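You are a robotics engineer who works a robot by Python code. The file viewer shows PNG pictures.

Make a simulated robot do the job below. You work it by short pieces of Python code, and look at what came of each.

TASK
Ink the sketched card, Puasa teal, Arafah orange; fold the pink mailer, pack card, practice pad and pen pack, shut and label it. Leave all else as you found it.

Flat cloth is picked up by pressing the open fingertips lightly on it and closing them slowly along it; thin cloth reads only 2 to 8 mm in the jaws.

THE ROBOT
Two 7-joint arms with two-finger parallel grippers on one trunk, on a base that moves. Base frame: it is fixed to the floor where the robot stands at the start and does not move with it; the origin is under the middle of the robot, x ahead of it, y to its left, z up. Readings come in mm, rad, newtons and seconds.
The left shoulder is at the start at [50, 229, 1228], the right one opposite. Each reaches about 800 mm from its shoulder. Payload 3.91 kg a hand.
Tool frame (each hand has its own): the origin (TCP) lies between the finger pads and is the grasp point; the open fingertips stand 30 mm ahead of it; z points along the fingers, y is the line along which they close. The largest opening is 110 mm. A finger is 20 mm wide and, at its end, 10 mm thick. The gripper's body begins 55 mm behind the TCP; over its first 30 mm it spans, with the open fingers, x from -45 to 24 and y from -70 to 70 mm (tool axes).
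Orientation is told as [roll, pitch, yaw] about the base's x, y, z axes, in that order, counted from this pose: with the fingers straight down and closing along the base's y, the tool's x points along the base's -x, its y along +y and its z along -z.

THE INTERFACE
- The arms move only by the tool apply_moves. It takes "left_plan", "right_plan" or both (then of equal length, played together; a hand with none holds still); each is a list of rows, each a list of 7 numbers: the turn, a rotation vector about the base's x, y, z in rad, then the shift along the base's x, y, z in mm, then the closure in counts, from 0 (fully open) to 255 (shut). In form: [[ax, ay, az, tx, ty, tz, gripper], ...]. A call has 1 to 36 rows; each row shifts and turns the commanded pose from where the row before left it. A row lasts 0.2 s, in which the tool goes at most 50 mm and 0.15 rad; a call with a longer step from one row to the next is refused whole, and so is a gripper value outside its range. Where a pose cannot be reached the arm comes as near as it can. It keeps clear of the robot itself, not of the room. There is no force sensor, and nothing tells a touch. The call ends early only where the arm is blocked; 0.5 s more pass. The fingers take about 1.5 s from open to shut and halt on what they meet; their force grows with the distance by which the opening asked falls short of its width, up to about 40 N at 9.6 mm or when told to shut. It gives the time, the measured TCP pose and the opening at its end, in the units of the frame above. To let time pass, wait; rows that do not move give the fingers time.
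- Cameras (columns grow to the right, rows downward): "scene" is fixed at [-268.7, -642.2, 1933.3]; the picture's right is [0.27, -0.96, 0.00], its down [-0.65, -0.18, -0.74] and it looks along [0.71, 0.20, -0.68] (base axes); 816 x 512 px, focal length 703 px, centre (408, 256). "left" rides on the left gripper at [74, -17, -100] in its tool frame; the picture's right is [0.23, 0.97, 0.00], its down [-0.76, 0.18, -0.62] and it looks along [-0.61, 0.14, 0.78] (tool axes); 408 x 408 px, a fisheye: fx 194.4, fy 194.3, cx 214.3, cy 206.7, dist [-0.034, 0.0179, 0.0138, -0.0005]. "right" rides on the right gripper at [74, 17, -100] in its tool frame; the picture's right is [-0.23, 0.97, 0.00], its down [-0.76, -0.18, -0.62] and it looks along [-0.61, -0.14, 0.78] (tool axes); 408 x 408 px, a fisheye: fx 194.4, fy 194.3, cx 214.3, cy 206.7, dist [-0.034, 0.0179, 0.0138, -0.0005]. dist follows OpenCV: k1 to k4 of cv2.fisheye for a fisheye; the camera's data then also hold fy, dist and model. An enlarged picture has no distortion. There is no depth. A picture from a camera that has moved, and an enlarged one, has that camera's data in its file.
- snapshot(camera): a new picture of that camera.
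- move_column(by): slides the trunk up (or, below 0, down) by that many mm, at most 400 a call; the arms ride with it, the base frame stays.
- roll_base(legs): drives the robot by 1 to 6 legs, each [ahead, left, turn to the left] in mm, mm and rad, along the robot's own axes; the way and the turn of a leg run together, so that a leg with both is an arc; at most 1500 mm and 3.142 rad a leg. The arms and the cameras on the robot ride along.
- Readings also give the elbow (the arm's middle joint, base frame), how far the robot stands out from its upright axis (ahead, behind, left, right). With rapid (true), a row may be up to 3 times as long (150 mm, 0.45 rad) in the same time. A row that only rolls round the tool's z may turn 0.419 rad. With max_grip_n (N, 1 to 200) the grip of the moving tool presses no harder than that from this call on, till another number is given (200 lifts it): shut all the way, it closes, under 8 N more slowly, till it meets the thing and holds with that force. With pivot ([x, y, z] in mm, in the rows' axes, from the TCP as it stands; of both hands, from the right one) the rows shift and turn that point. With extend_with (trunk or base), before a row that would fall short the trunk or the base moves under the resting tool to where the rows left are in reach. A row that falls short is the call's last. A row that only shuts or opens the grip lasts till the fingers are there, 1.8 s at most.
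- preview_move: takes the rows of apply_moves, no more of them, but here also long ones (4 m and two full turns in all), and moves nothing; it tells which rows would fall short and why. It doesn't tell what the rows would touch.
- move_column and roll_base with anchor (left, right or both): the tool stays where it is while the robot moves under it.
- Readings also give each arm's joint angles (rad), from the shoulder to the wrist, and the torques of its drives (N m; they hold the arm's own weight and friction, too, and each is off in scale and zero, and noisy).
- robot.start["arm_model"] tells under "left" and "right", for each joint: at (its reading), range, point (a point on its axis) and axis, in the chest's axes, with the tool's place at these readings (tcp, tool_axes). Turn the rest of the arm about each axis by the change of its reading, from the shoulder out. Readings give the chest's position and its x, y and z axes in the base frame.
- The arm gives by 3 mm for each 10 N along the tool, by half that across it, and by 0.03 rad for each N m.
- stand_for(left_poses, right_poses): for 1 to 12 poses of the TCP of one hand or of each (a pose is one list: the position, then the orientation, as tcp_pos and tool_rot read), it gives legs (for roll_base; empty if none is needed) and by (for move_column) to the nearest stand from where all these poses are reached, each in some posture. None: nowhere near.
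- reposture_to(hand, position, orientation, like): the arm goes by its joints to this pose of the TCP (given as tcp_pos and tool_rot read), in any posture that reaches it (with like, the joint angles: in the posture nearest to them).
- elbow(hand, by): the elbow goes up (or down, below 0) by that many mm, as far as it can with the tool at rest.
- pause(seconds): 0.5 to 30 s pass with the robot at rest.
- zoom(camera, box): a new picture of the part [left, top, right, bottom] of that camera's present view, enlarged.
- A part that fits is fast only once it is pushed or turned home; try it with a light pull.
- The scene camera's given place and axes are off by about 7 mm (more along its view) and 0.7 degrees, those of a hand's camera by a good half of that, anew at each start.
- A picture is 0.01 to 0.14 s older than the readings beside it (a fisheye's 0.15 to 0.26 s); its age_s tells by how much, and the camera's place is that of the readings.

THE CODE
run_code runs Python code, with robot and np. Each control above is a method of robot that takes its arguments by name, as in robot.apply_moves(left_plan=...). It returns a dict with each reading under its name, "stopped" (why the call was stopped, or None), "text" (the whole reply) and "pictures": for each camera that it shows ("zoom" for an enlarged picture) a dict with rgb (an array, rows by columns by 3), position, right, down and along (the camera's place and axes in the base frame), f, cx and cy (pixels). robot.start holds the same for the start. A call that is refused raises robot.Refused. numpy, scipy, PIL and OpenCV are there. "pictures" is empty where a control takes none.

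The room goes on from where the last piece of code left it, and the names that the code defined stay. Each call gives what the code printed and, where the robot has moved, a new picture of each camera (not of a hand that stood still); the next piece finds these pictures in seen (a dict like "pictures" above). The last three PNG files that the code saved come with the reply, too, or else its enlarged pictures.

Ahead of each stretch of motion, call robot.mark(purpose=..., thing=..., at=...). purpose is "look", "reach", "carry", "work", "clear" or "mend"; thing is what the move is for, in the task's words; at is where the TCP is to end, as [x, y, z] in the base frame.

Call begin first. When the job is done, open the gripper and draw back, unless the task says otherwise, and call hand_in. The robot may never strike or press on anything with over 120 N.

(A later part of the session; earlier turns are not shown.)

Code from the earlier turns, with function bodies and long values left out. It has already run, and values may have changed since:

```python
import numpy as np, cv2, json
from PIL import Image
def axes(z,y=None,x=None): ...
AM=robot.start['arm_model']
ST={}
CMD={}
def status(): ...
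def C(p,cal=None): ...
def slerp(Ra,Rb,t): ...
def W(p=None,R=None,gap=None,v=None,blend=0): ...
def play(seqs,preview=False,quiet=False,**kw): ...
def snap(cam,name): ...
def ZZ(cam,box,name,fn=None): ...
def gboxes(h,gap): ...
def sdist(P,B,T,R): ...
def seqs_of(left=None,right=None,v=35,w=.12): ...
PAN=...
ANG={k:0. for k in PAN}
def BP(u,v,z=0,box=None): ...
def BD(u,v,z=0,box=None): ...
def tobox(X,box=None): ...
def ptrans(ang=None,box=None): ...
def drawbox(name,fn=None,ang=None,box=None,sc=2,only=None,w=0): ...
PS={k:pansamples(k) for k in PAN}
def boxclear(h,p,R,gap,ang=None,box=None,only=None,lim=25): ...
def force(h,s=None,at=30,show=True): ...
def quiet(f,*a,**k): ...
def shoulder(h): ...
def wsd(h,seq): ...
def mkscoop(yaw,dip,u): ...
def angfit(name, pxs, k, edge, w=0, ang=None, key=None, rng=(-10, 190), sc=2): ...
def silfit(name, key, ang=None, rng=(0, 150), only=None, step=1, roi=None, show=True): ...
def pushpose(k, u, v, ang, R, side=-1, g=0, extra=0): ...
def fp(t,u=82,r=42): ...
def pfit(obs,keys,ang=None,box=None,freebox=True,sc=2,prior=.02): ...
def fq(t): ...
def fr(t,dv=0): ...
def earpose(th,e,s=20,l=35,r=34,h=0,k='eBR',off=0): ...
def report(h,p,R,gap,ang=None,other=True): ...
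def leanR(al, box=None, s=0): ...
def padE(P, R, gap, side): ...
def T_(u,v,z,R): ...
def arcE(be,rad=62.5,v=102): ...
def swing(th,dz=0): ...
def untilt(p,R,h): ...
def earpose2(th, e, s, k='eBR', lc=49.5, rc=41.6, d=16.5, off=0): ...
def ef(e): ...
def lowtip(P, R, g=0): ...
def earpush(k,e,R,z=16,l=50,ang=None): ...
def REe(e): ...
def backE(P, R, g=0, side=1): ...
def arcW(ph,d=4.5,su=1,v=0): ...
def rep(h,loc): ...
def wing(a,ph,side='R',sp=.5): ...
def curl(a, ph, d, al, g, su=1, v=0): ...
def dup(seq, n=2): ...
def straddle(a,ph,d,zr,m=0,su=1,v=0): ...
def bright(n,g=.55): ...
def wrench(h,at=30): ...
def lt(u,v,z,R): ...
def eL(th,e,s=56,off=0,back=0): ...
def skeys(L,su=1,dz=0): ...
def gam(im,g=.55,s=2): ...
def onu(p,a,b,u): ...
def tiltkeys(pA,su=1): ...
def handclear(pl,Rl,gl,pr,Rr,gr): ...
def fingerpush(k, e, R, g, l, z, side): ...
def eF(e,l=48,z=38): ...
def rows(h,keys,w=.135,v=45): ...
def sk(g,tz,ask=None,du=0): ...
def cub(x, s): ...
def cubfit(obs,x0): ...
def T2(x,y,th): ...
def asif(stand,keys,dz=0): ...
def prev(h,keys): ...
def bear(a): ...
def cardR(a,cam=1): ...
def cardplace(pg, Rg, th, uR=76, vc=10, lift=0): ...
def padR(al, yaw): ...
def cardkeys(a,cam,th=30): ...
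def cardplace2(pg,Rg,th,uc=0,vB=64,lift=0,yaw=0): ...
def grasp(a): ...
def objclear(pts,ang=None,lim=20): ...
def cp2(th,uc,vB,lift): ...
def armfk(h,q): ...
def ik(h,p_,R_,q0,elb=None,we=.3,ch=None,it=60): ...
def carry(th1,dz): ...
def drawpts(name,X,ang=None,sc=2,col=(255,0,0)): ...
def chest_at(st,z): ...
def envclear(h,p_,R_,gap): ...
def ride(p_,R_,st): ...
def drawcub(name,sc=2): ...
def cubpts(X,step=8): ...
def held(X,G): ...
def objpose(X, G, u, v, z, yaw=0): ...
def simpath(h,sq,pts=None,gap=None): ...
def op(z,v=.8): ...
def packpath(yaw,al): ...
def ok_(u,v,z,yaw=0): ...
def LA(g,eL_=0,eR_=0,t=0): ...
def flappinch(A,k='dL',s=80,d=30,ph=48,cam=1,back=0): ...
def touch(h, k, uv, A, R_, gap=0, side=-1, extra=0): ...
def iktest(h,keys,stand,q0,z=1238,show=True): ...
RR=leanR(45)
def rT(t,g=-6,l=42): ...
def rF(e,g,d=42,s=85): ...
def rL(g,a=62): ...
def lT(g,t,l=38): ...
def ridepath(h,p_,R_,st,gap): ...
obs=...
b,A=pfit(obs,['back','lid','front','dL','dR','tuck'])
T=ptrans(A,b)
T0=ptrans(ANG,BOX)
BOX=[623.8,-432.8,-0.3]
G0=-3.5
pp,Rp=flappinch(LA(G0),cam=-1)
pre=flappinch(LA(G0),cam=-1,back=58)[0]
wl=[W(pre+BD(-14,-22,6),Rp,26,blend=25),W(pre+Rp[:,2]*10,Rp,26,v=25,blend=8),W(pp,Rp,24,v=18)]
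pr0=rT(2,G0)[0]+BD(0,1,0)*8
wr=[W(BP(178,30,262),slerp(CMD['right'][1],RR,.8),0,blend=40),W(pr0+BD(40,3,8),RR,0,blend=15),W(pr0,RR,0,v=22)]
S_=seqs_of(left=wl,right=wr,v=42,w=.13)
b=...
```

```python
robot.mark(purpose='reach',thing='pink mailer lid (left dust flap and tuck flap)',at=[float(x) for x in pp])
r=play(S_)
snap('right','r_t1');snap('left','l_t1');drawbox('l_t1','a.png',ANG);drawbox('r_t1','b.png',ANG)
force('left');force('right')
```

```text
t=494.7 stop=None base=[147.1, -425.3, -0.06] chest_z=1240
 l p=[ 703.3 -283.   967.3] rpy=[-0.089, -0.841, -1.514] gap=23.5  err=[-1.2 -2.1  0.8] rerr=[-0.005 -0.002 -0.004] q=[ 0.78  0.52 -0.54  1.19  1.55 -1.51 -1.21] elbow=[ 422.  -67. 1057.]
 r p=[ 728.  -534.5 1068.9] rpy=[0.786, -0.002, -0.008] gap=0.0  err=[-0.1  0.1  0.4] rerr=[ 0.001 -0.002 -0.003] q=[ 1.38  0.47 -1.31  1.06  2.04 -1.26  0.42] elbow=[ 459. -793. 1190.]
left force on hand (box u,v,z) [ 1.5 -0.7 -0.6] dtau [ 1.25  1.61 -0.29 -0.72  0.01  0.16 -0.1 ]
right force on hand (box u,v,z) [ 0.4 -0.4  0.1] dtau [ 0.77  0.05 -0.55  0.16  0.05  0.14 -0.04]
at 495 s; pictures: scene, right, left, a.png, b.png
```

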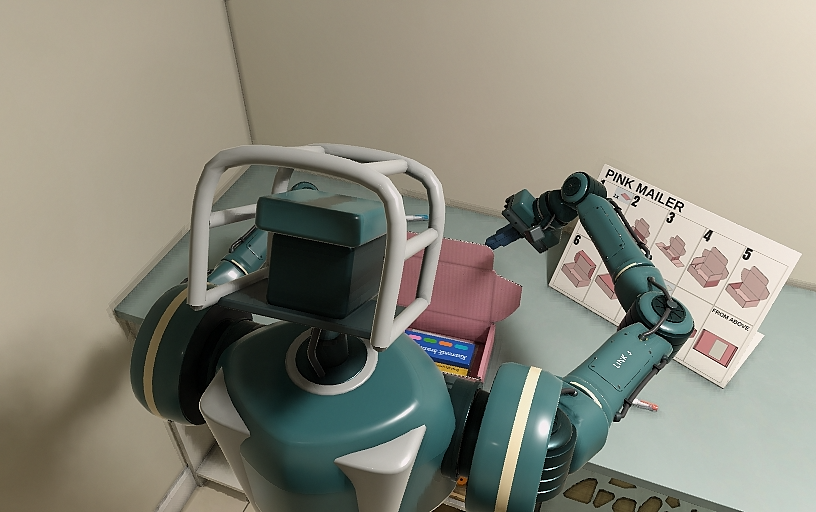

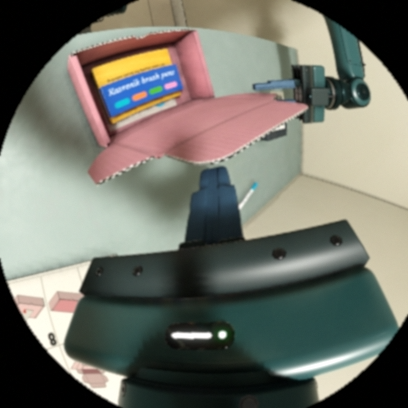

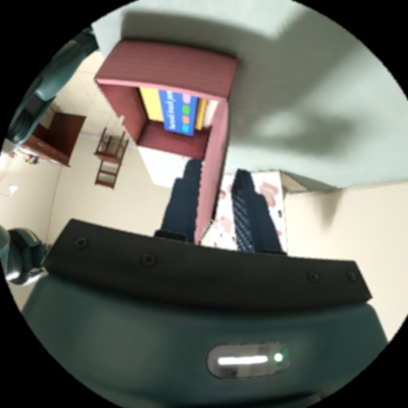

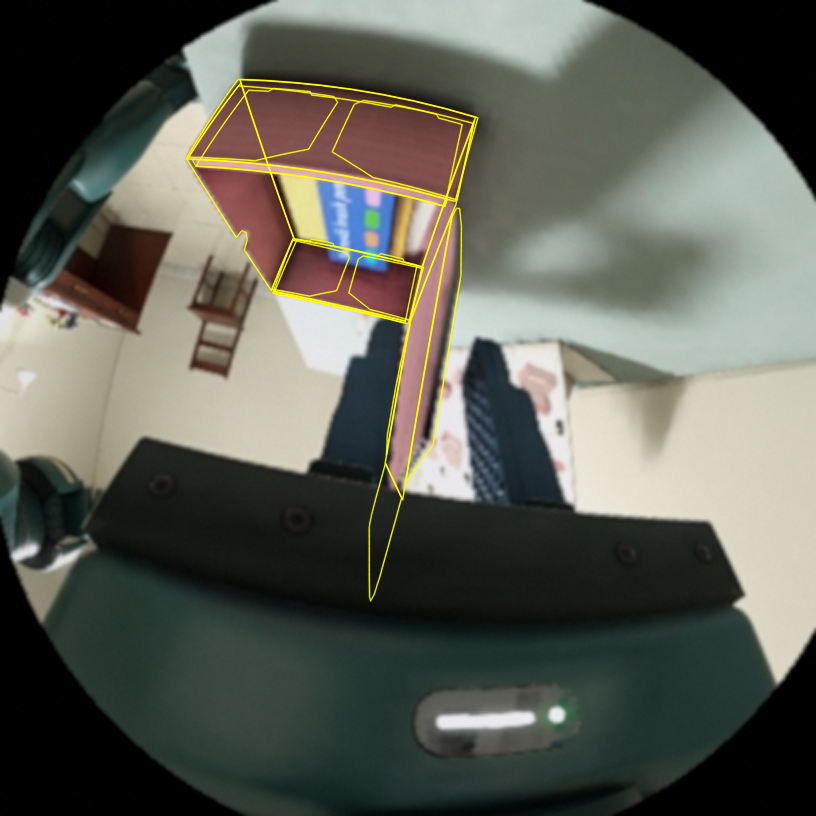

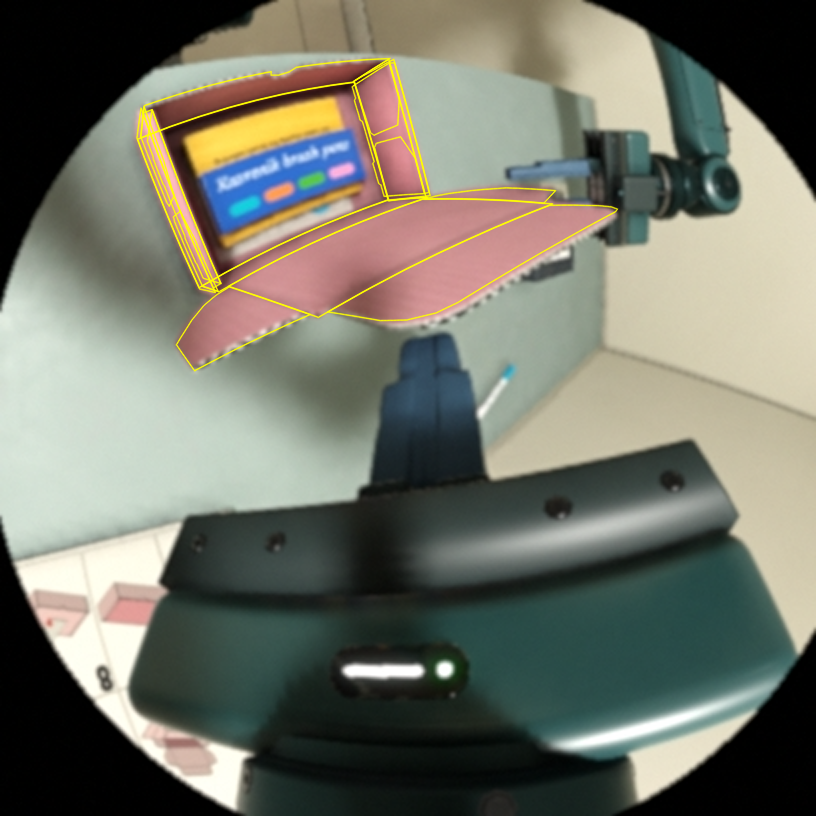

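```python
import inspect
print(ANG,BOX,G0)
status()
```

```text
{'base': 0.0, 'front': 87.5, 'back': 88, 'eFR': 90, 'eFL': 90, 'eBR': 90, 'eBL': 90, 'oR': 90, 'sR': 90.0, 'iR': 90.0, 'oL': 90, 'sL': 90.0, 'iL': 90.0, 'lid': -1.5, 'dR': 0, 'dL': 0, 'tuck': 6} [623.8, -432.8, -0.3] -3.5
t=494.7 stop=None base=[147.1, -425.3, -0.06] chest_z=1240
 l p=[ 703.3 -283.   967.3] rpy=[-0.089, -0.841, -1.514] gap=23.5  err=[-1.2 -2.1  0.8] rerr=[-0.005 -0.002 -0.004] q=[ 0.78  0.52 -0.54  1.19  1.55 -1.51 -1.21] elbow=[ 422.  -67. 1057.]
 r p=[ 728.  -534.5 1068.9] rpy=[0.786, -0.002, -0.008] gap=0.0  err=[-0.1  0.1  0.4] rerr=[ 0.001 -0.002 -0.003] q=[ 1.38  0.47 -1.31  1.06  2.04 -1.26  0.42] elbow=[ 459. -793. 1190.]
at 495 s; pictures: none, as the robot has not moved
```

```python
snap('scene','s_n0');snap('left','l_n0');snap('right','r_n0')
a=drawbox('l_n0',None,ANG);b=drawbox('r_n0',None,ANG)
Image.fromarray(np.hstack([a,b])).save('hands.png')
Image.fromarray(cv2.resize(C('s_n0')['rgb'],None,fx=2,fy=2,interpolation=cv2.INTER_CUBIC)).save('scene.png')
```

```text
at 495 s; pictures: hands.png, scene.png
```

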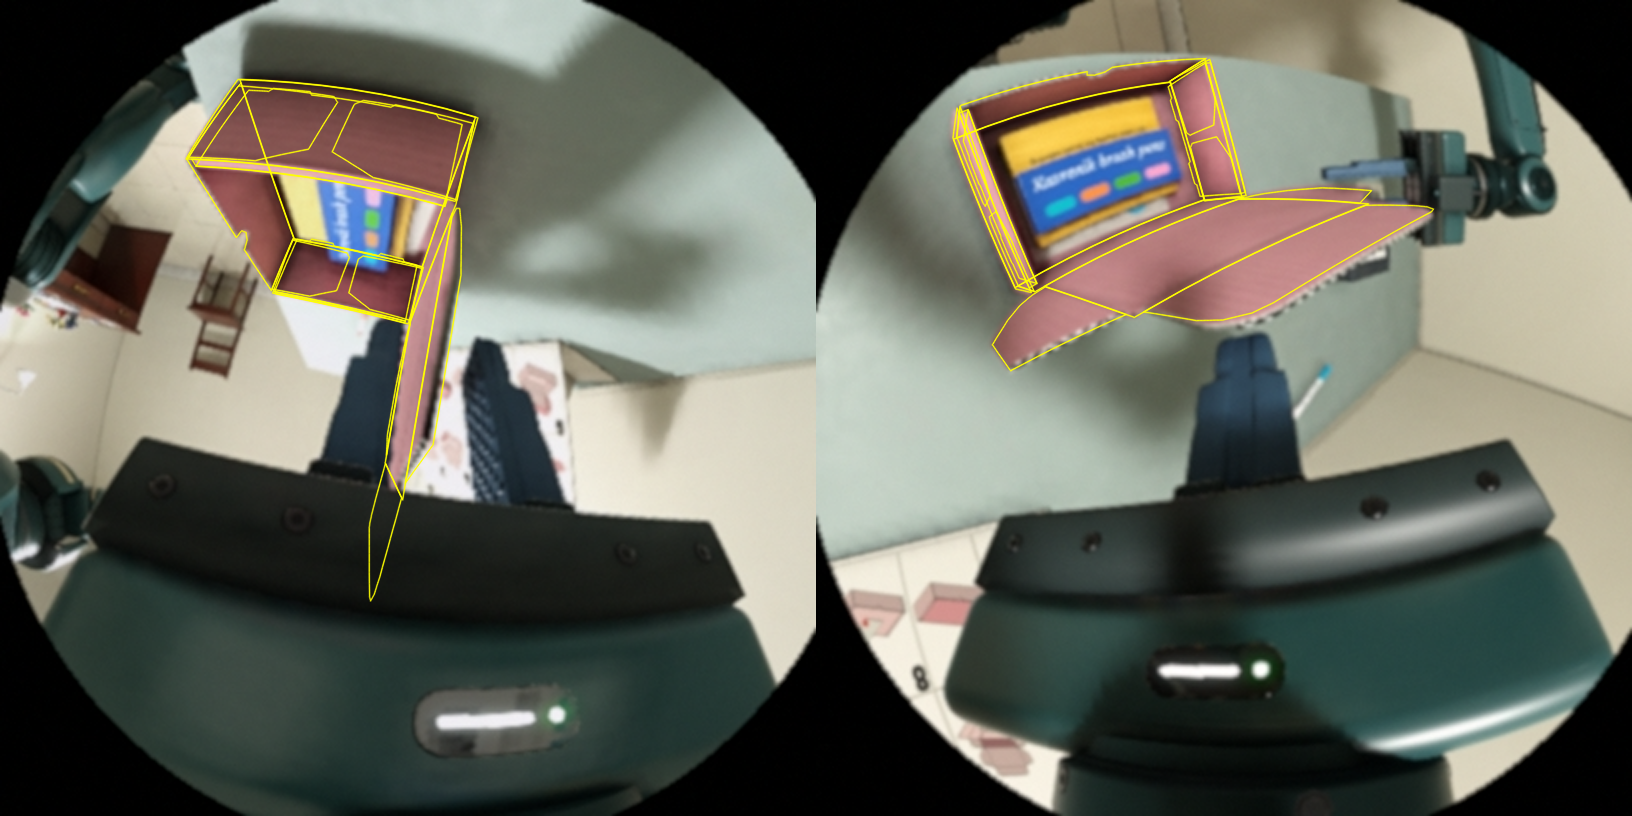

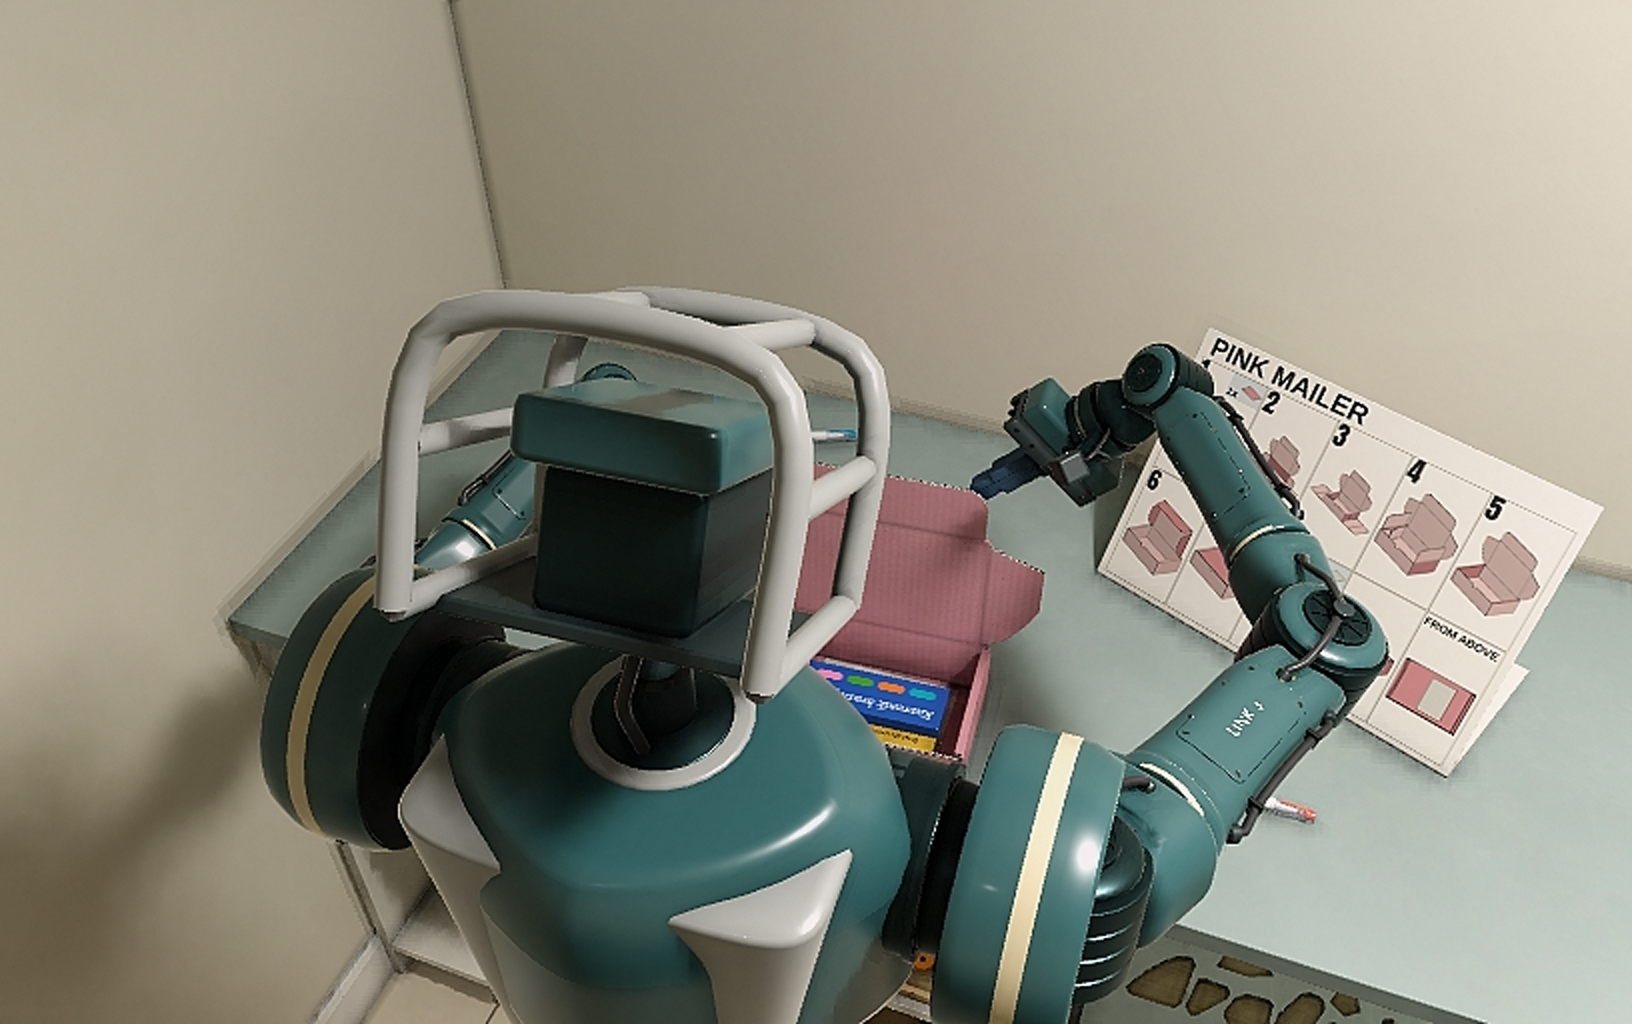

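```python
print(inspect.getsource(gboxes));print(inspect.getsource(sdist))
def bodyclear(h,p,R_,gap,A):
    T=ptrans(A);B=gboxes(h,gap);out=[]
    pts=np.vstack([PS[k]@T[k][0].T+T[k][1] for k in ['lid','dR','dL','tuck']])
    return [round(float(sdist(pts,B[i:i+1],p,R_).min()),1) for i in range(len(B))]
for u in (0,20,40,60,80):
    for t in (5,35,60,90,115,135):
        A=LA(G0,0,0,t);p=touch('right','tuck',(u,276+46),A,RR)
        print(u,t,np.round(tobox(p)),bodyclear('right',p,RR,0,A),round(wsd('right',p,RR)) if True else '')
```

```text
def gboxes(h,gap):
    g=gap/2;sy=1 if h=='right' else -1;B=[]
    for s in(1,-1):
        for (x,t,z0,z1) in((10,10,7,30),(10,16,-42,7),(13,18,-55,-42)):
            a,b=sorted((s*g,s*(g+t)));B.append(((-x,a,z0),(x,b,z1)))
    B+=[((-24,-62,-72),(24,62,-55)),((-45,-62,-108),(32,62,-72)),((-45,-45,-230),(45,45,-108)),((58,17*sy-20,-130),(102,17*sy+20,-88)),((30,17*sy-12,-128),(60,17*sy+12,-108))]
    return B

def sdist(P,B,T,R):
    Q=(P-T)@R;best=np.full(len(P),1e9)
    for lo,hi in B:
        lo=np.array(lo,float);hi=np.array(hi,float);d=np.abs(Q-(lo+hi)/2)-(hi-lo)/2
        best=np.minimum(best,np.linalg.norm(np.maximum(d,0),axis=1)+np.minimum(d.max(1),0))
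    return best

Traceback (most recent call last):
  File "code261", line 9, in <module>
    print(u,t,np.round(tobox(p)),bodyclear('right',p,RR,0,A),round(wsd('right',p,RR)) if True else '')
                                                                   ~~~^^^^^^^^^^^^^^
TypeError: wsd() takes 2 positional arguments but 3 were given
at 495 s; pictures: none, as the robot has not moved
```

```python
for u in (0,20,40,60,80):
    for t in (5,35,60,90,115,135):
        A=LA(G0,0,0,t);p=touch('right','tuck',(u,276+46),A,RR)
        print(u,t,np.round(tobox(p)),bodyclear('right',p,RR,0,A))
```

```text
0 5 [ 21.  94. 273.] [1.7, 4.2, 38.2, 1.5, 1.9, 25.5, 17.3, 34.3, 70.7, 81.6, 91.6]
0 35 [ 21.  71. 274.] [4.8, 14.3, 46.9, 1.5, 7.3, 34.2, 22.7, 39.6, 77.2, 87.4, 99.2]
0 60 [ 21.  51. 263.] [6.1, 20.2, 53.6, 1.5, 10.4, 40.9, 26.6, 43.1, 82.2, 93.7, 105.9]
0 90 [ 21.  37. 239.] [7.8, 24.0, 58.4, 1.5, 12.8, 45.6, 26.5, 42.5, 82.0, 99.8, 110.6]
0 115 [ 21.  35. 221.] [6.9, 22.0, 53.2, 1.5, 11.6, 41.3, 19.1, 27.6, 66.8, 108.2, 115.6]
0 135 [ 21.  39. 206.] [5.1, 16.9, 40.8, 1.5, 8.4, 31.3, 11.4, 16.4, 53.5, 110.6, 106.9]
20 5 [ 41.  94. 273.] [1.7, 4.2, 38.2, 1.5, 1.9, 26.6, 31.5, 48.5, 84.5, 85.3, 96.2]
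20 35 [ 41.  71. 274.] [5.7, 14.9, 47.2, 1.5, 7.9, 35.4, 36.7, 53.7, 90.1, 91.2, 103.8]
20 60 [ 41.  52. 264.] [7.2, 21.0, 54.3, 1.5, 11.2, 42.2, 39.9, 56.9, 93.6, 97.6, 110.2]
20 90 [ 41.  37. 240.] [8.7, 24.6, 59.1, 1.5, 13.5, 46.5, 38.6, 54.9, 92.8, 103.0, 114.6]
20 115 [ 41.  35. 222.] [7.9, 22.8, 53.9, 1.5, 12.3, 42.1, 32.6, 40.5, 78.3, 110.8, 117.9]
20 135 [ 41.  39. 207.] [6.2, 17.8, 41.7, 1.5, 9.4, 32.3, 20.3, 26.1, 65.9, 112.0, 109.1]
40 5 [ 61.  94. 273.] [1.7, 4.1, 40.5, 1.5, 1.8, 33.2, 45.6, 62.6, 98.6, 92.2, 104.0]
40 35 [ 61.  70. 273.] [4.1, 13.7, 48.3, 1.5, 6.5, 40.0, 50.4, 67.4, 103.4, 97.6, 110.6]
40 60 [ 61.  51. 263.] [5.5, 19.6, 54.4, 1.5, 9.8, 45.4, 53.2, 70.2, 106.2, 103.0, 116.1]
40 90 [ 61.  37. 239.] [7.3, 23.5, 58.2, 1.5, 12.2, 47.1, 51.4, 63.1, 102.9, 107.8, 119.2]
40 115 [ 61.  35. 221.] [6.3, 21.5, 52.6, 1.5, 11.0, 41.6, 36.7, 45.8, 85.6, 113.8, 121.5]
40 135 [ 61.  39. 206.] [4.9, 16.8, 40.7, 1.5, 8.3, 32.3, 23.0, 31.7, 71.5, 114.6, 112.5]
60 5 [ 81.  94. 273.] [1.7, 4.1, 47.8, 1.5, 1.9, 46.8, 59.8, 76.8, 112.8, 102.6, 114.8]
60 35 [ 81.  71. 274.] [5.8, 15.0, 55.3, 1.5, 7.8, 52.5, 65.0, 82.0, 118.0, 107.6, 121.3]
60 60 [ 81.  52. 264.] [7.4, 21.1, 61.2, 1.5, 11.5, 56.2, 68.2, 85.2, 121.2, 113.0, 126.9]
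60 90 [ 81.  37. 240.] [8.8, 24.7, 62.5, 1.5, 13.5, 55.6, 58.4, 70.7, 110.5, 117.6, 128.8]
60 115 [ 81.  35. 222.] [8.0, 22.9, 56.3, 1.5, 12.5, 51.0, 43.3, 53.5, 93.3, 122.5, 130.6]
60 135 [ 81.  39. 207.] [6.4, 17.9, 43.7, 1.5, 9.6, 41.4, 28.9, 40.0, 79.3, 122.6, 121.1]
80 5 [101.  94. 273.] [1.6, 12.0, 60.9, 1.5, 12.0, 60.9, 73.9, 90.9, 126.9, 115.3, 127.9]
80 35 [101.  70. 273.] [3.9, 18.2, 66.2, 1.5, 16.7, 65.5, 78.5, 95.5, 131.5, 119.9, 133.2]
80 60 [101.  51. 263.] [5.4, 22.6, 69.7, 1.5, 19.4, 68.4, 81.4, 98.4, 134.4, 124.2, 137.2]
80 90 [101.  37. 240.] [8.6, 25.5, 70.3, 1.5, 19.2, 68.1, 65.2, 79.0, 118.3, 128.0, 139.5]
80 115 [101.  35. 221.] [6.2, 21.3, 63.2, 1.5, 16.4, 60.0, 50.1, 63.0, 101.2, 131.2, 139.5]
80 135 [101.  39. 206.] [5.0, 16.7, 51.4, 1.5, 14.1, 46.1, 38.7, 52.4, 89.1, 129.8, 127.5]
at 495 s; pictures: none, as the robot has not moved
```

```python
def rT(t,g=None,l=46,u=12):
    g=G0 if g is None else g
    return touch('right','tuck',(u,276+l),LA(g,0,0,t),RR),RR
pL,RL_,_=CMD['left']
p5=rT(5)[0]+BD(0,3,0)
sq=seqs_of(left=[W(pL,RL_,0)],right=[W(p5,RR,0)],v=18)
r=play(sq,preview=True)
assert 'every row' in r['text']
robot.mark(purpose='reach',thing='pink mailer lid flap and tuck',at=list(map(float,p5)))
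play(sq,max_grip_n=200)
ks=[(*rT(t),255) for t in (12,22,33,45,58)]
print(prev('right',ks))
force('left');force('right')
```

```text
5 rows; every row is in reach
t=496.2 stop=None base=[147.1, -425.3, -0.06] chest_z=1240
 l p=[ 703.1 -283.   967. ] rpy=[-0.087, -0.839, -1.508] gap=1.9  err=[-1.4 -2.1  0.5] rerr=[-0.003 -0.003  0.003] q=[ 0.78  0.52 -0.53  1.2   1.55 -1.51 -1.2 ] elbow=[ 422.  -66. 1055.]
 r p=[ 719.6 -467.3 1074.6] rpy=[0.786, -0.002, -0.008] gap=0.0  err=[-1.2 -0.8  1.4] rerr=[ 0.001 -0.002 -0.003] q=[ 1.4   0.37 -1.36  1.1   2.01 -1.17  0.54] elbow=[ 467. -768. 1197.]
every row is in reach
left force on hand (box u,v,z) [ 1.8 -0.8 -2. ] dtau [ 2.15  1.46  0.21 -0.88  0.23  0.2  -0.1 ]
right force on hand (box u,v,z) [ 0.7 -0.3  0.3] dtau [ 0.54 -0.35 -0.48  0.15  0.04  0.11 -0.04]
at 496 s; pictures: scene, right, left
```

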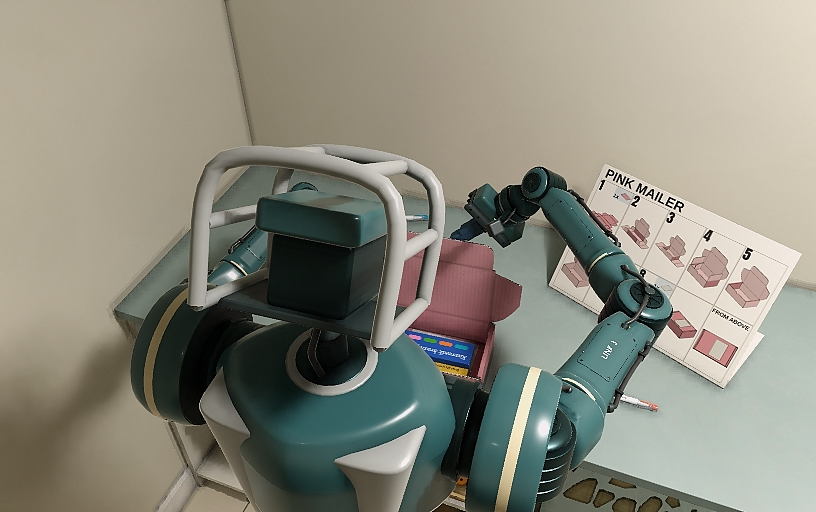

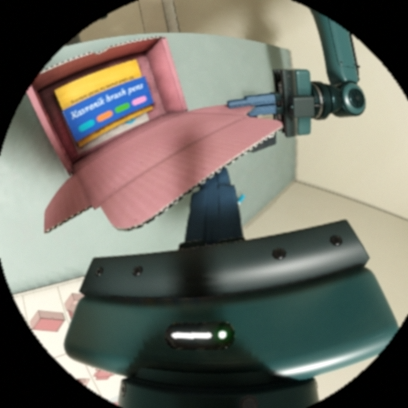

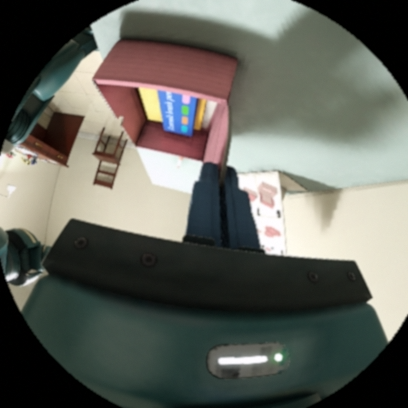

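```python
robot.mark(purpose='work',thing='pink mailer tuck flap',at=list(map(float,ks[-1][0])))
play({'right':ks})
force('left');force('right')
snap('left','l_n1');snap('right','r_n1')
A=LA(G0,0,0,58)
Image.fromarray(np.hstack([drawbox('l_n1',None,A),drawbox('r_n1',None,A)])).save('hands.png')
```

```text
t=497.5 stop=None base=[147.1, -425.3, -0.06] chest_z=1239
 l p=[ 703.1 -283.5  967.7] rpy=[-0.084, -0.825, -1.526] gap=2.0  err=[-1.4 -2.6  1.2] rerr=[ 0.011 -0.004 -0.012] q=[ 0.79  0.52 -0.54  1.2   1.55 -1.52 -1.21] elbow=[ 426.  -66. 1058.]
 r p=[ 675.2 -467.1 1066. ] rpy=[0.787, -0.005, -0.013] gap=0.0  err=[-1.  -0.8  1.5] rerr=[ 0.002 -0.005 -0.008] q=[ 1.38  0.5  -1.4   1.38  1.98 -1.06  0.67] elbow=[ 452. -805. 1190.]
left force on hand (box u,v,z) [ 1.7 -3.4 -1.3] dtau [ 2.52  1.59  0.54 -2.18  0.11  0.7   0.26]
right force on hand (box u,v,z) [-1.3  2.8  0.4] dtau [-0.26 -0.12 -0.93  0.38  0.18 -0.67 -0.04]
at 498 s; pictures: scene, right, hands.png
```

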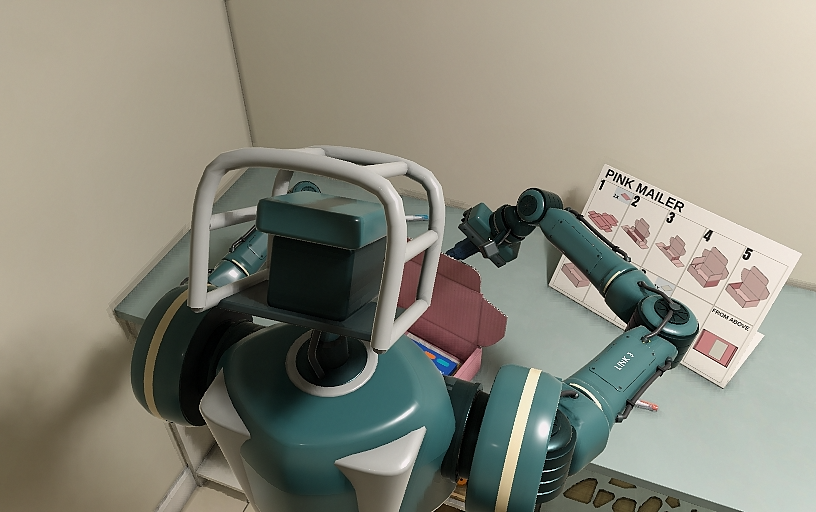

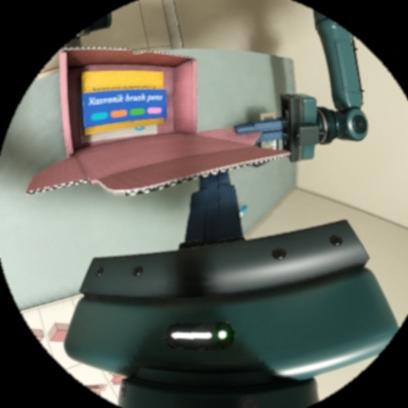

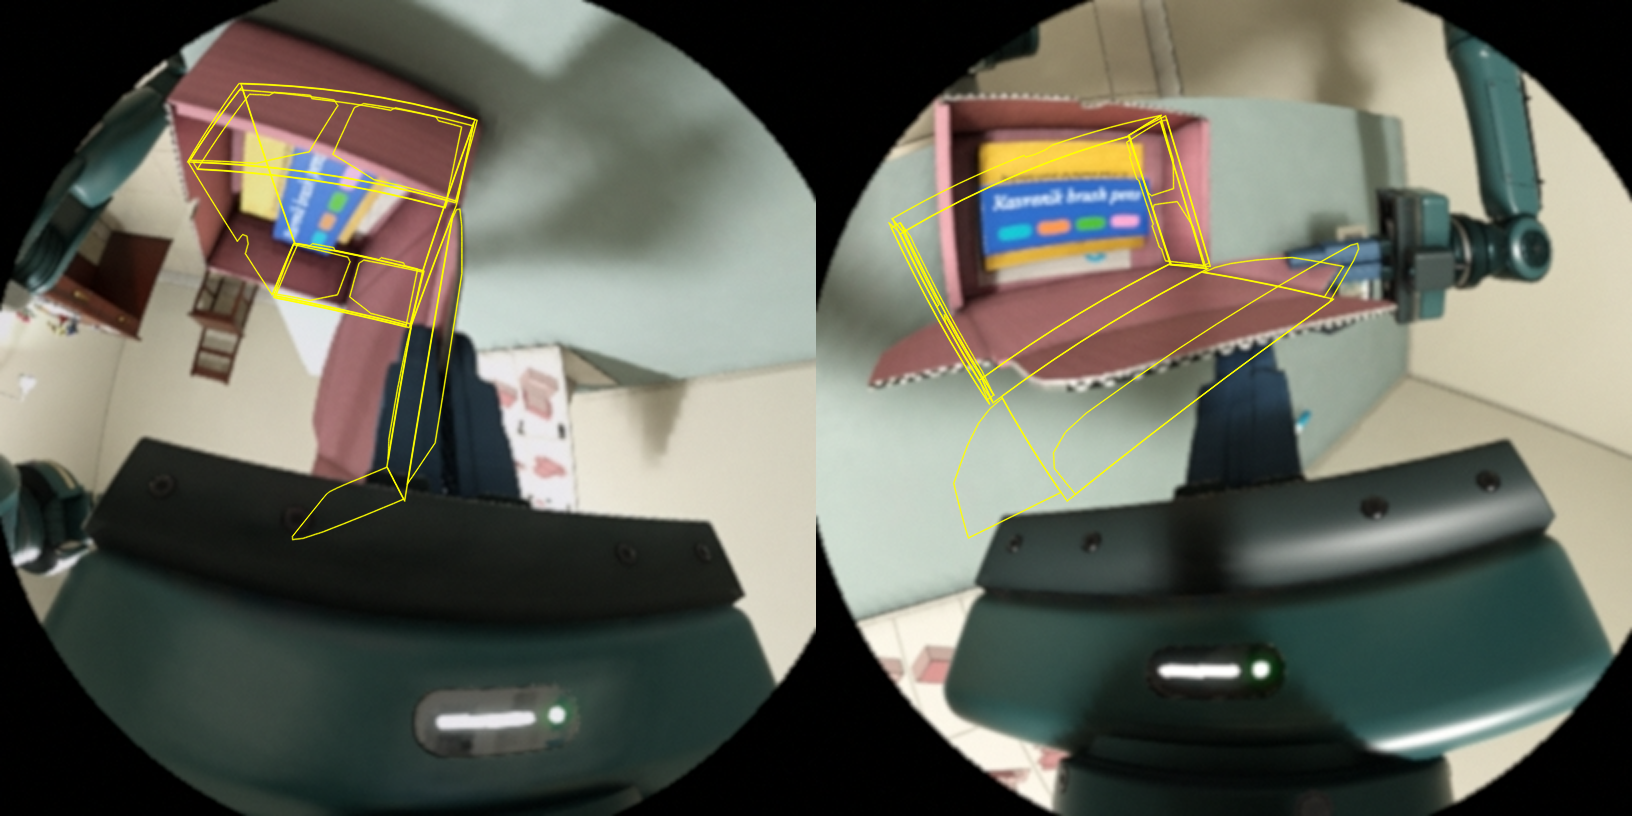

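```python
BOX0=list(BOX)
print(PAN['dR'],PAN['tuck'],PAN['lid'])
def yawbox(psi,b0=None,piv=(-100,75)):
    b0=b0 or BOX0;P=BP(piv[0],piv[1],0,b0);b=[b0[0],b0[1],b0[2]+psi];Q=BP(piv[0],piv[1],0,b)
    return [float(b[0]+P[0]-Q[0]),float(b[1]+P[1]-Q[1]),float(b[2])]
b=yawbox(-19);print(b)
A={**LA(G0+1,19,0,12)}
Image.fromarray(np.hstack([drawbox('l_n1',None,A,b),drawbox('r_n1',None,A,b)])).save('hands.png')
snap('scene','s_n1');drawbox('s_n1','scene.png',A,b)
```

```text
('lid', (100, 0), (0, -1), [(100, 140), (112, 142), (124, 150), (138, 168), (155, 197), (155, 250), (100, 268.5)]) ('lid', (0, 276), (1, 0), [(-95, 276), (95, 276), (95, 315), (92, 326), (85, 333), (76, 335), (-76, 335), (-85, 333), (-92, 326), (-95, 315)]) ('back', (0, 136.7), (1, 0), [(-100, 136.7), (100, 136.7), (100, 276), (-100, 276)])
[595.4860576616343, -402.78558376744513, -19.3]
at 498 s; pictures: hands.png, scene.png
```

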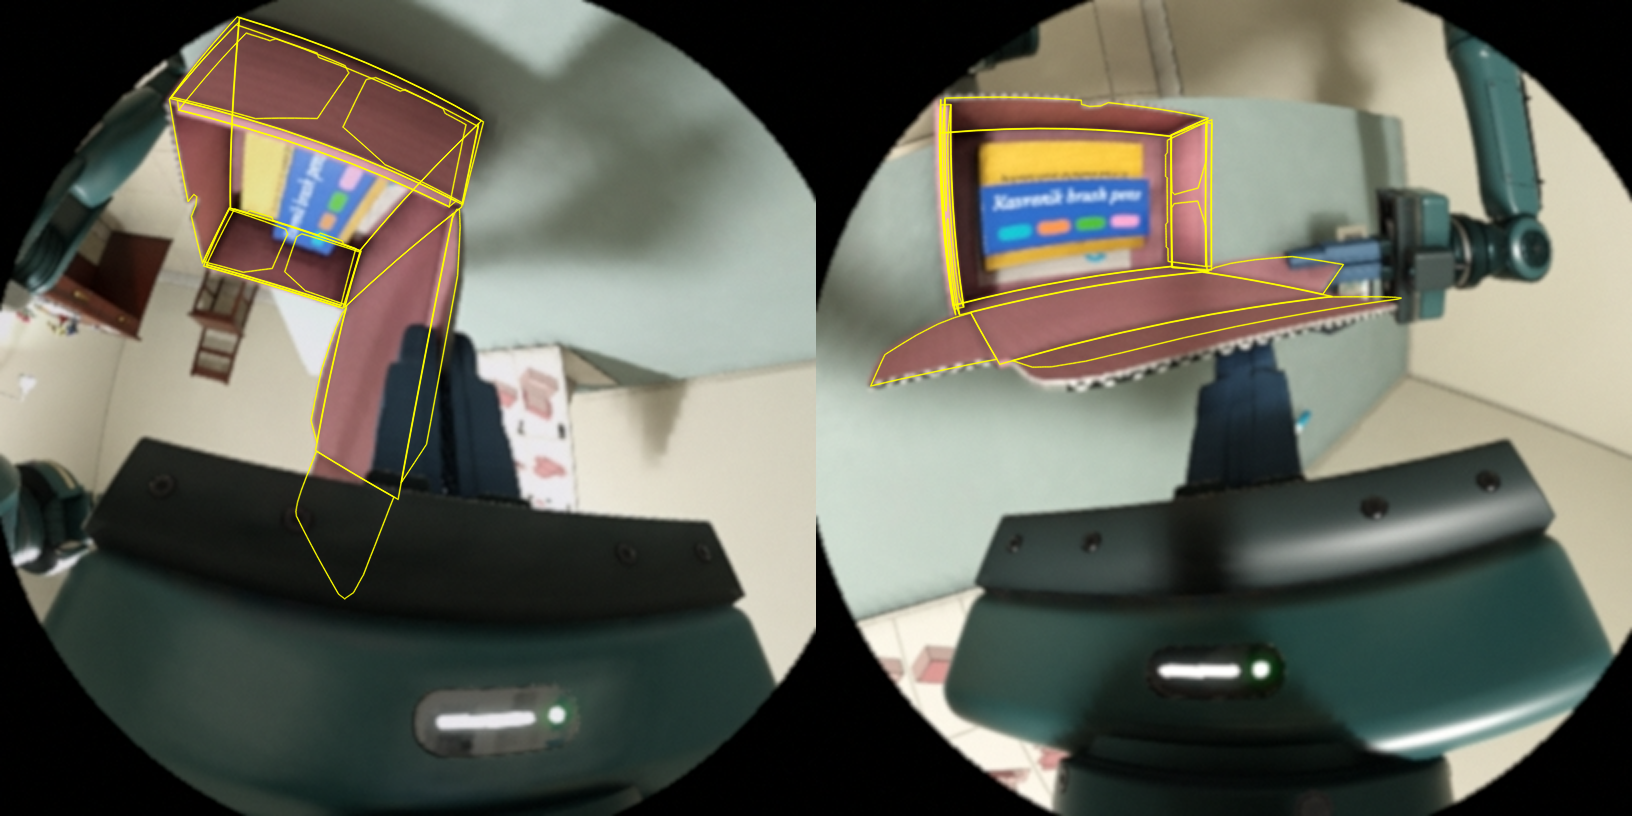

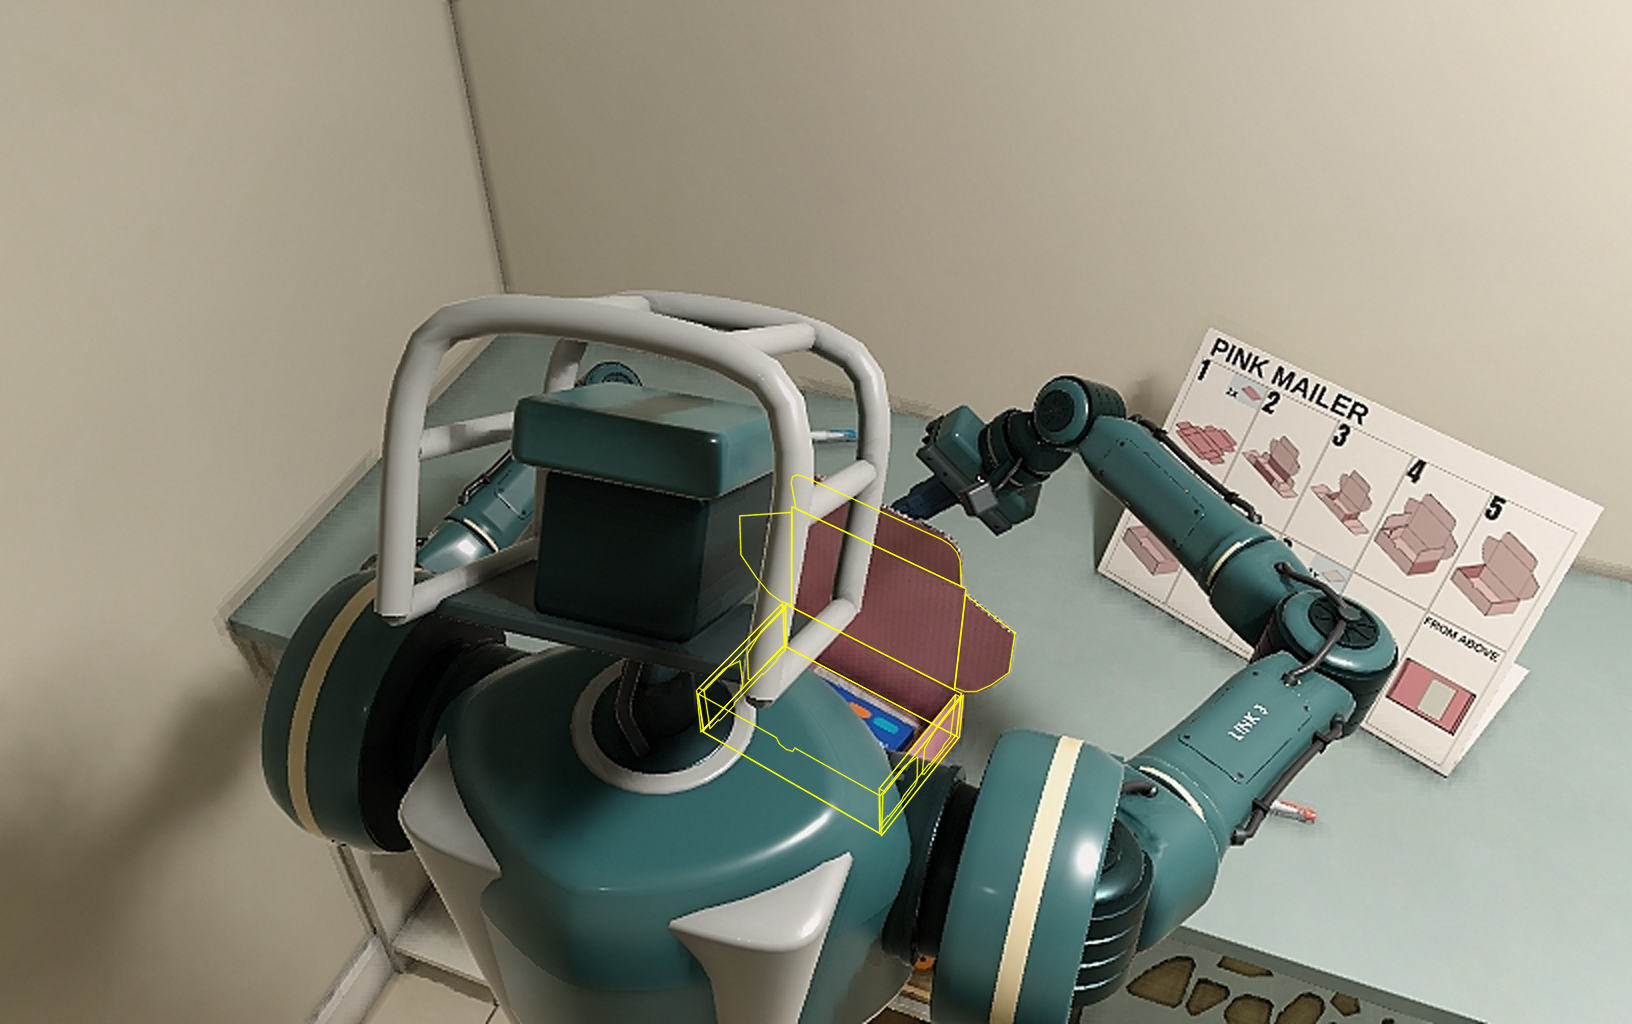

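```python
def fpin(A,k,box=None,s=80,d=30,ph=48,cam=-1,back=0):
    su=1 if k=='dR' else -1;Rk,t=ptrans(A,box)[k];S_,D_=Rk[:,1],su*Rk[:,0];c,si=np.cos(np.radians(ph)),np.sin(np.radians(ph))
    z=-(c*S_+si*D_);R_=axes(z,x=cam*(si*S_-c*D_));return Rk@np.array([su*(100+d),136.7+s,0])+t-(30+back)*z,R_
print(np.round(AM['right']['range'],2),np.round(AM['left']['range'],2))
stand=ST['robot x, y, heading']
q=np.array(ST['right_joint angles'])
K=[tuple(CMD['right'][:2]),fpin(LA(-3,0,0),'dR',yawbox(-15),back=55),fpin(LA(-3,0,0),'dR',yawbox(-15))]
for f in (.25,.5,.75,1): K.append(fpin(LA(-3+6*f,0,95*f),'dR',yawbox(-15*(1-f))))
for g in (15,28,40): K.append(fpin(LA(g,0,94),'dR'))
K.append(fpin(LA(40,0,94),'dR',back=50))
q=iktest('right',K,stand,q,z=1240)
for g in (36,40,42):
    A=LA(g,94,94,5)
    for h,k in(('left','dL'),('right','dR')):
        p,R_=fpin(A,k);print(g,h,np.round(tobox(p)),envclear(h,p,R_,3),boxclear(h,p,R_,3,A,lim=20))
    print(handclear(*fpin(A,'dL'),3,*fpin(A,'dR'),20))
    print([ (t,boxclear('left',*fpin(A,'dL'),3,LA(g,94,94,t),only=['tuck'])['tuck']) for t in (60,80,90,95,100,105,110)])
```

```text
[[-1.15  2.97]
 [-0.4   2.57]
 [-2.57  2.57]
 [ 0.03  2.51]
 [-2.86  2.86]
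 [-2.01  2.01]
 [-3.    3.  ]] [[-1.15  2.97]
 [-0.4   2.57]
 [-2.57  2.57]
 [ 0.03  2.51]
 [-2.86  2.86]
 [-2.01  2.01]
 [-3.    3.  ]]
   [185.   5. 203.] [ 1.05  0.96 -1.21  1.67  1.94 -0.95 -0.91] elb [ 340. -910. 1150.] wr [ 469. -303. -110.] 0 
   [145.  14. 167.] [ 1.02  0.84 -1.26  1.61  1.86 -0.87 -0.88] elb [ 361. -887. 1130.] wr [ 475. -262. -146.] 0 
   [139.   7. 167.] [ 1.06  0.92 -1.4   1.86  1.35 -0.61 -0.15] elb [ 347. -903. 1145.] wr [ 420. -238. -144.] 0 
   [128.   5. 167.] [ 0.94  0.87 -1.32  2.01  0.65 -0.79  0.64] elb [ 346. -891. 1117.] wr [ 377. -194. -146.] 0 
   [113.   8. 165.] [ 0.83  0.69 -1.25  2.05  0.27 -1.16  1.05] elb [ 360. -852. 1075.] wr [ 353. -135. -151.] 0 
   [ 95.  17. 164.] [ 0.79  0.47 -1.24  1.95  0.05 -1.5   1.29] elb [ 383. -792. 1044.] wr [ 350.  -69. -157.] 0 
   [ 96.  -3. 150.] [ 0.7   0.52 -1.34  1.99 -0.29 -1.42  1.43] elb [ 357. -804. 1029.] wr [ 310.  -75. -204.] 0 
   [ 96. -19. 131.] [ 0.6   0.52 -1.44  1.93 -0.67 -1.37  1.62] elb [ 334. -804. 1011.] wr [ 278.  -76. -263.] 0 
   [ 96. -31. 110.] [ 0.53  0.5  -1.51  1.78 -1.01 -1.37  1.83] elb [ 319. -795.  997.] wr [ 261.  -77. -323.] 0 
   [ 94. -80. 112.] [ 0.46  0.52 -1.56  1.89 -1.08 -1.46  1.79] elb [ 298. -802.  990.] wr [ 211.  -77. -322.] 0 
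36 left [-96. -27. 117.] {'tab': 28, 'disp': 211, 'wall': 565} {'dL': -0.0}
36 right [ 96. -27. 117.] {'tab': 25, 'disp': 371, 'wall': 751} {'dR': -0.0}
(54.8, array([  32.,  -62., -108.]))
[(60, 23.9), (80, 15.2), (90, 12.7), (95, 9.2), (100, 6.2), (105, 3.5), (110, 1.0)]
40 left [-96. -31. 110.] {'tab': 14, 'disp': 211, 'wall': 566} {'dL': -0.0}
40 right [ 96. -31. 110.] {'tab': 11, 'disp': 372, 'wall': 751} {'dR': -0.0}
(54.8, array([  32.,  -62., -108.]))
[(60, 23.9), (80, 15.2), (90, 12.7), (95, 9.2), (100, 6.2), (105, 3.5), (110, 1.0)]
42 left [-96. -32. 106.] {'tab': 7, 'disp': 211, 'wall': 566} {'front': 19.8, 'dL': -0.0}
42 right [ 96. -32. 106.] {'tab': 4, 'disp': 372, 'wall': 751} {'front': 19.8, 'dR': -0.0}
(54.8, array([  32.,  -62., -108.]))
[(60, 23.9), (80, 15.2), (90, 12.7), (95, 9.2), (100, 6.2), (105, 3.5), (110, 1.0)]
at 498 s; pictures: none, as the robot has not moved
```

```python
b19=yawbox(-19);b16=yawbox(-16.5)
pp,Rp=fpin(LA(-3,0,0),'dR',b16,back=56)
p0,R_0,_=CMD['right'];print(np.round(tobox(p0,b19)),np.round(tobox(pp,b19)))
wp=[W(p0+BD(95,14,22,b19),slerp(R_0,Rp,.4),30,blend=45),W(pp,Rp,30)]
sq=seqs_of(right=wp,v=35,w=.14)['right']
for p,R_,c in sq:
    g=110*(1-c/255)
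    print(np.round(tobox(p,b19)),[boxclear('right',p,R_,g,LA(-2.5,19,0,7),b,lim=20) for b in (b19,yawbox(-12))],report('right',p,R_,g)['sheet'])
r=play({'right':sq},preview=True)
```

```text
[ 33.  97. 265.] [193.  94. 204.]
[ 45.  99. 267.] [{'tuck': -0.1}, {'tuck': -4.8}] 303
[ 69. 102. 273.] [{'tuck': 1.4}, {'tuck': -2.5}] 300
[ 92. 106. 278.] [{'tuck': 4.9}, {'tuck': -0.4}] 298
[113. 108. 278.] [{'tuck': 5.6}, {'tuck': 4.2}] 297
[129. 108. 273.] [{'tuck': 12.8}, {'tuck': 10.6}] 297
[143. 106. 264.] [{'tuck': 19.4}, {'tuck': 19.9}] 297
[155. 104. 252.] [{}, {}] 294
[166. 101. 238.] [{}, {}] 286
[177.  98. 225.] [{}, {'dR': 17.5}] 279
[188.  95. 211.] [{'dR': 16.4}, {'dR': 15.8}] 273
[193.  94. 204.] [{'dR': 15.7}, {'dR': 15.2}] 270
11 rows; every row is in reach
at 498 s; pictures: scene
```

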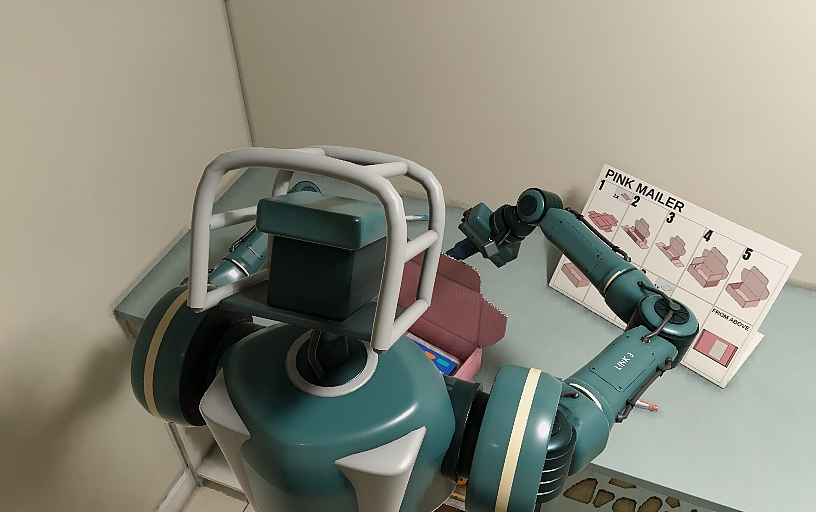

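```python
wp=[W(p0+BD(85,40,26,b19),slerp(R_0,Rp,.35),0,blend=45),W(pp,Rp,30)]
sq=seqs_of(right=wp,v=35,w=.14)['right']
cl=[boxclear('right',p,R_,110*(1-c/255),LA(-2.5,19,0,7),b19,lim=20) for p,R_,c in sq];print(cl)
r=play({'right':sq},preview=True)
assert 'every row' in r['text'] and min(min(c.values()) for c in cl[1:] if c)>5
robot.mark(purpose='reach',thing='pink mailer right dust flap',at=list(map(float,pp)))
play({'right':sq})
force('left');force('right')
snap('left','l_n2');snap('right','r_n2')
A=LA(-3,19,0,5)
Image.fromarray(np.hstack([drawbox('l_n2',None,A,b19),drawbox('r_n2',None,A,b19)])).save('hands.png')
```

```text
[{'tuck': 6.8}, {'tuck': 18.2}, {}, {}, {}, {}, {}, {}, {}, {'dR': 16.1}, {'dR': 15.7}]
11 rows; every row is in reach
t=500.2 stop=None base=[147.1, -425.3, -0.06] chest_z=1239
 l p=[ 704.  -281.5  966.6] rpy=[-0.087, -0.827, -1.512] gap=2.2  err=[-0.5 -0.6  0.1] rerr=[ 0.009 -0.002 -0.001] q=[ 0.78  0.52 -0.54  1.2   1.54 -1.51 -1.2 ] elbow=[ 424.  -65. 1058.]
 r p=[ 621.6 -615.7 1004.7] rpy=[0.08, -0.841, 1.221] gap=29.9  err=[1.5 0.6 0.7] rerr=[ 0.005 -0.     0.003] q=[ 1.04  0.98 -1.21  1.71  1.92 -0.93 -0.87] elbow=[ 333. -912. 1155.]
left force on hand (box u,v,z) [-0.3  0.1 -0.5] dtau [ 1.06  0.17 -0.52 -1.32  0.44  0.06 -0.01]
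right force on hand (box u,v,z) [-1.7  0.6 -2.8] dtau [ 0.78  0.44  1.29 -0.12  0.14  0.04  0.01]
at 500 s; pictures: scene, right, hands.png
```

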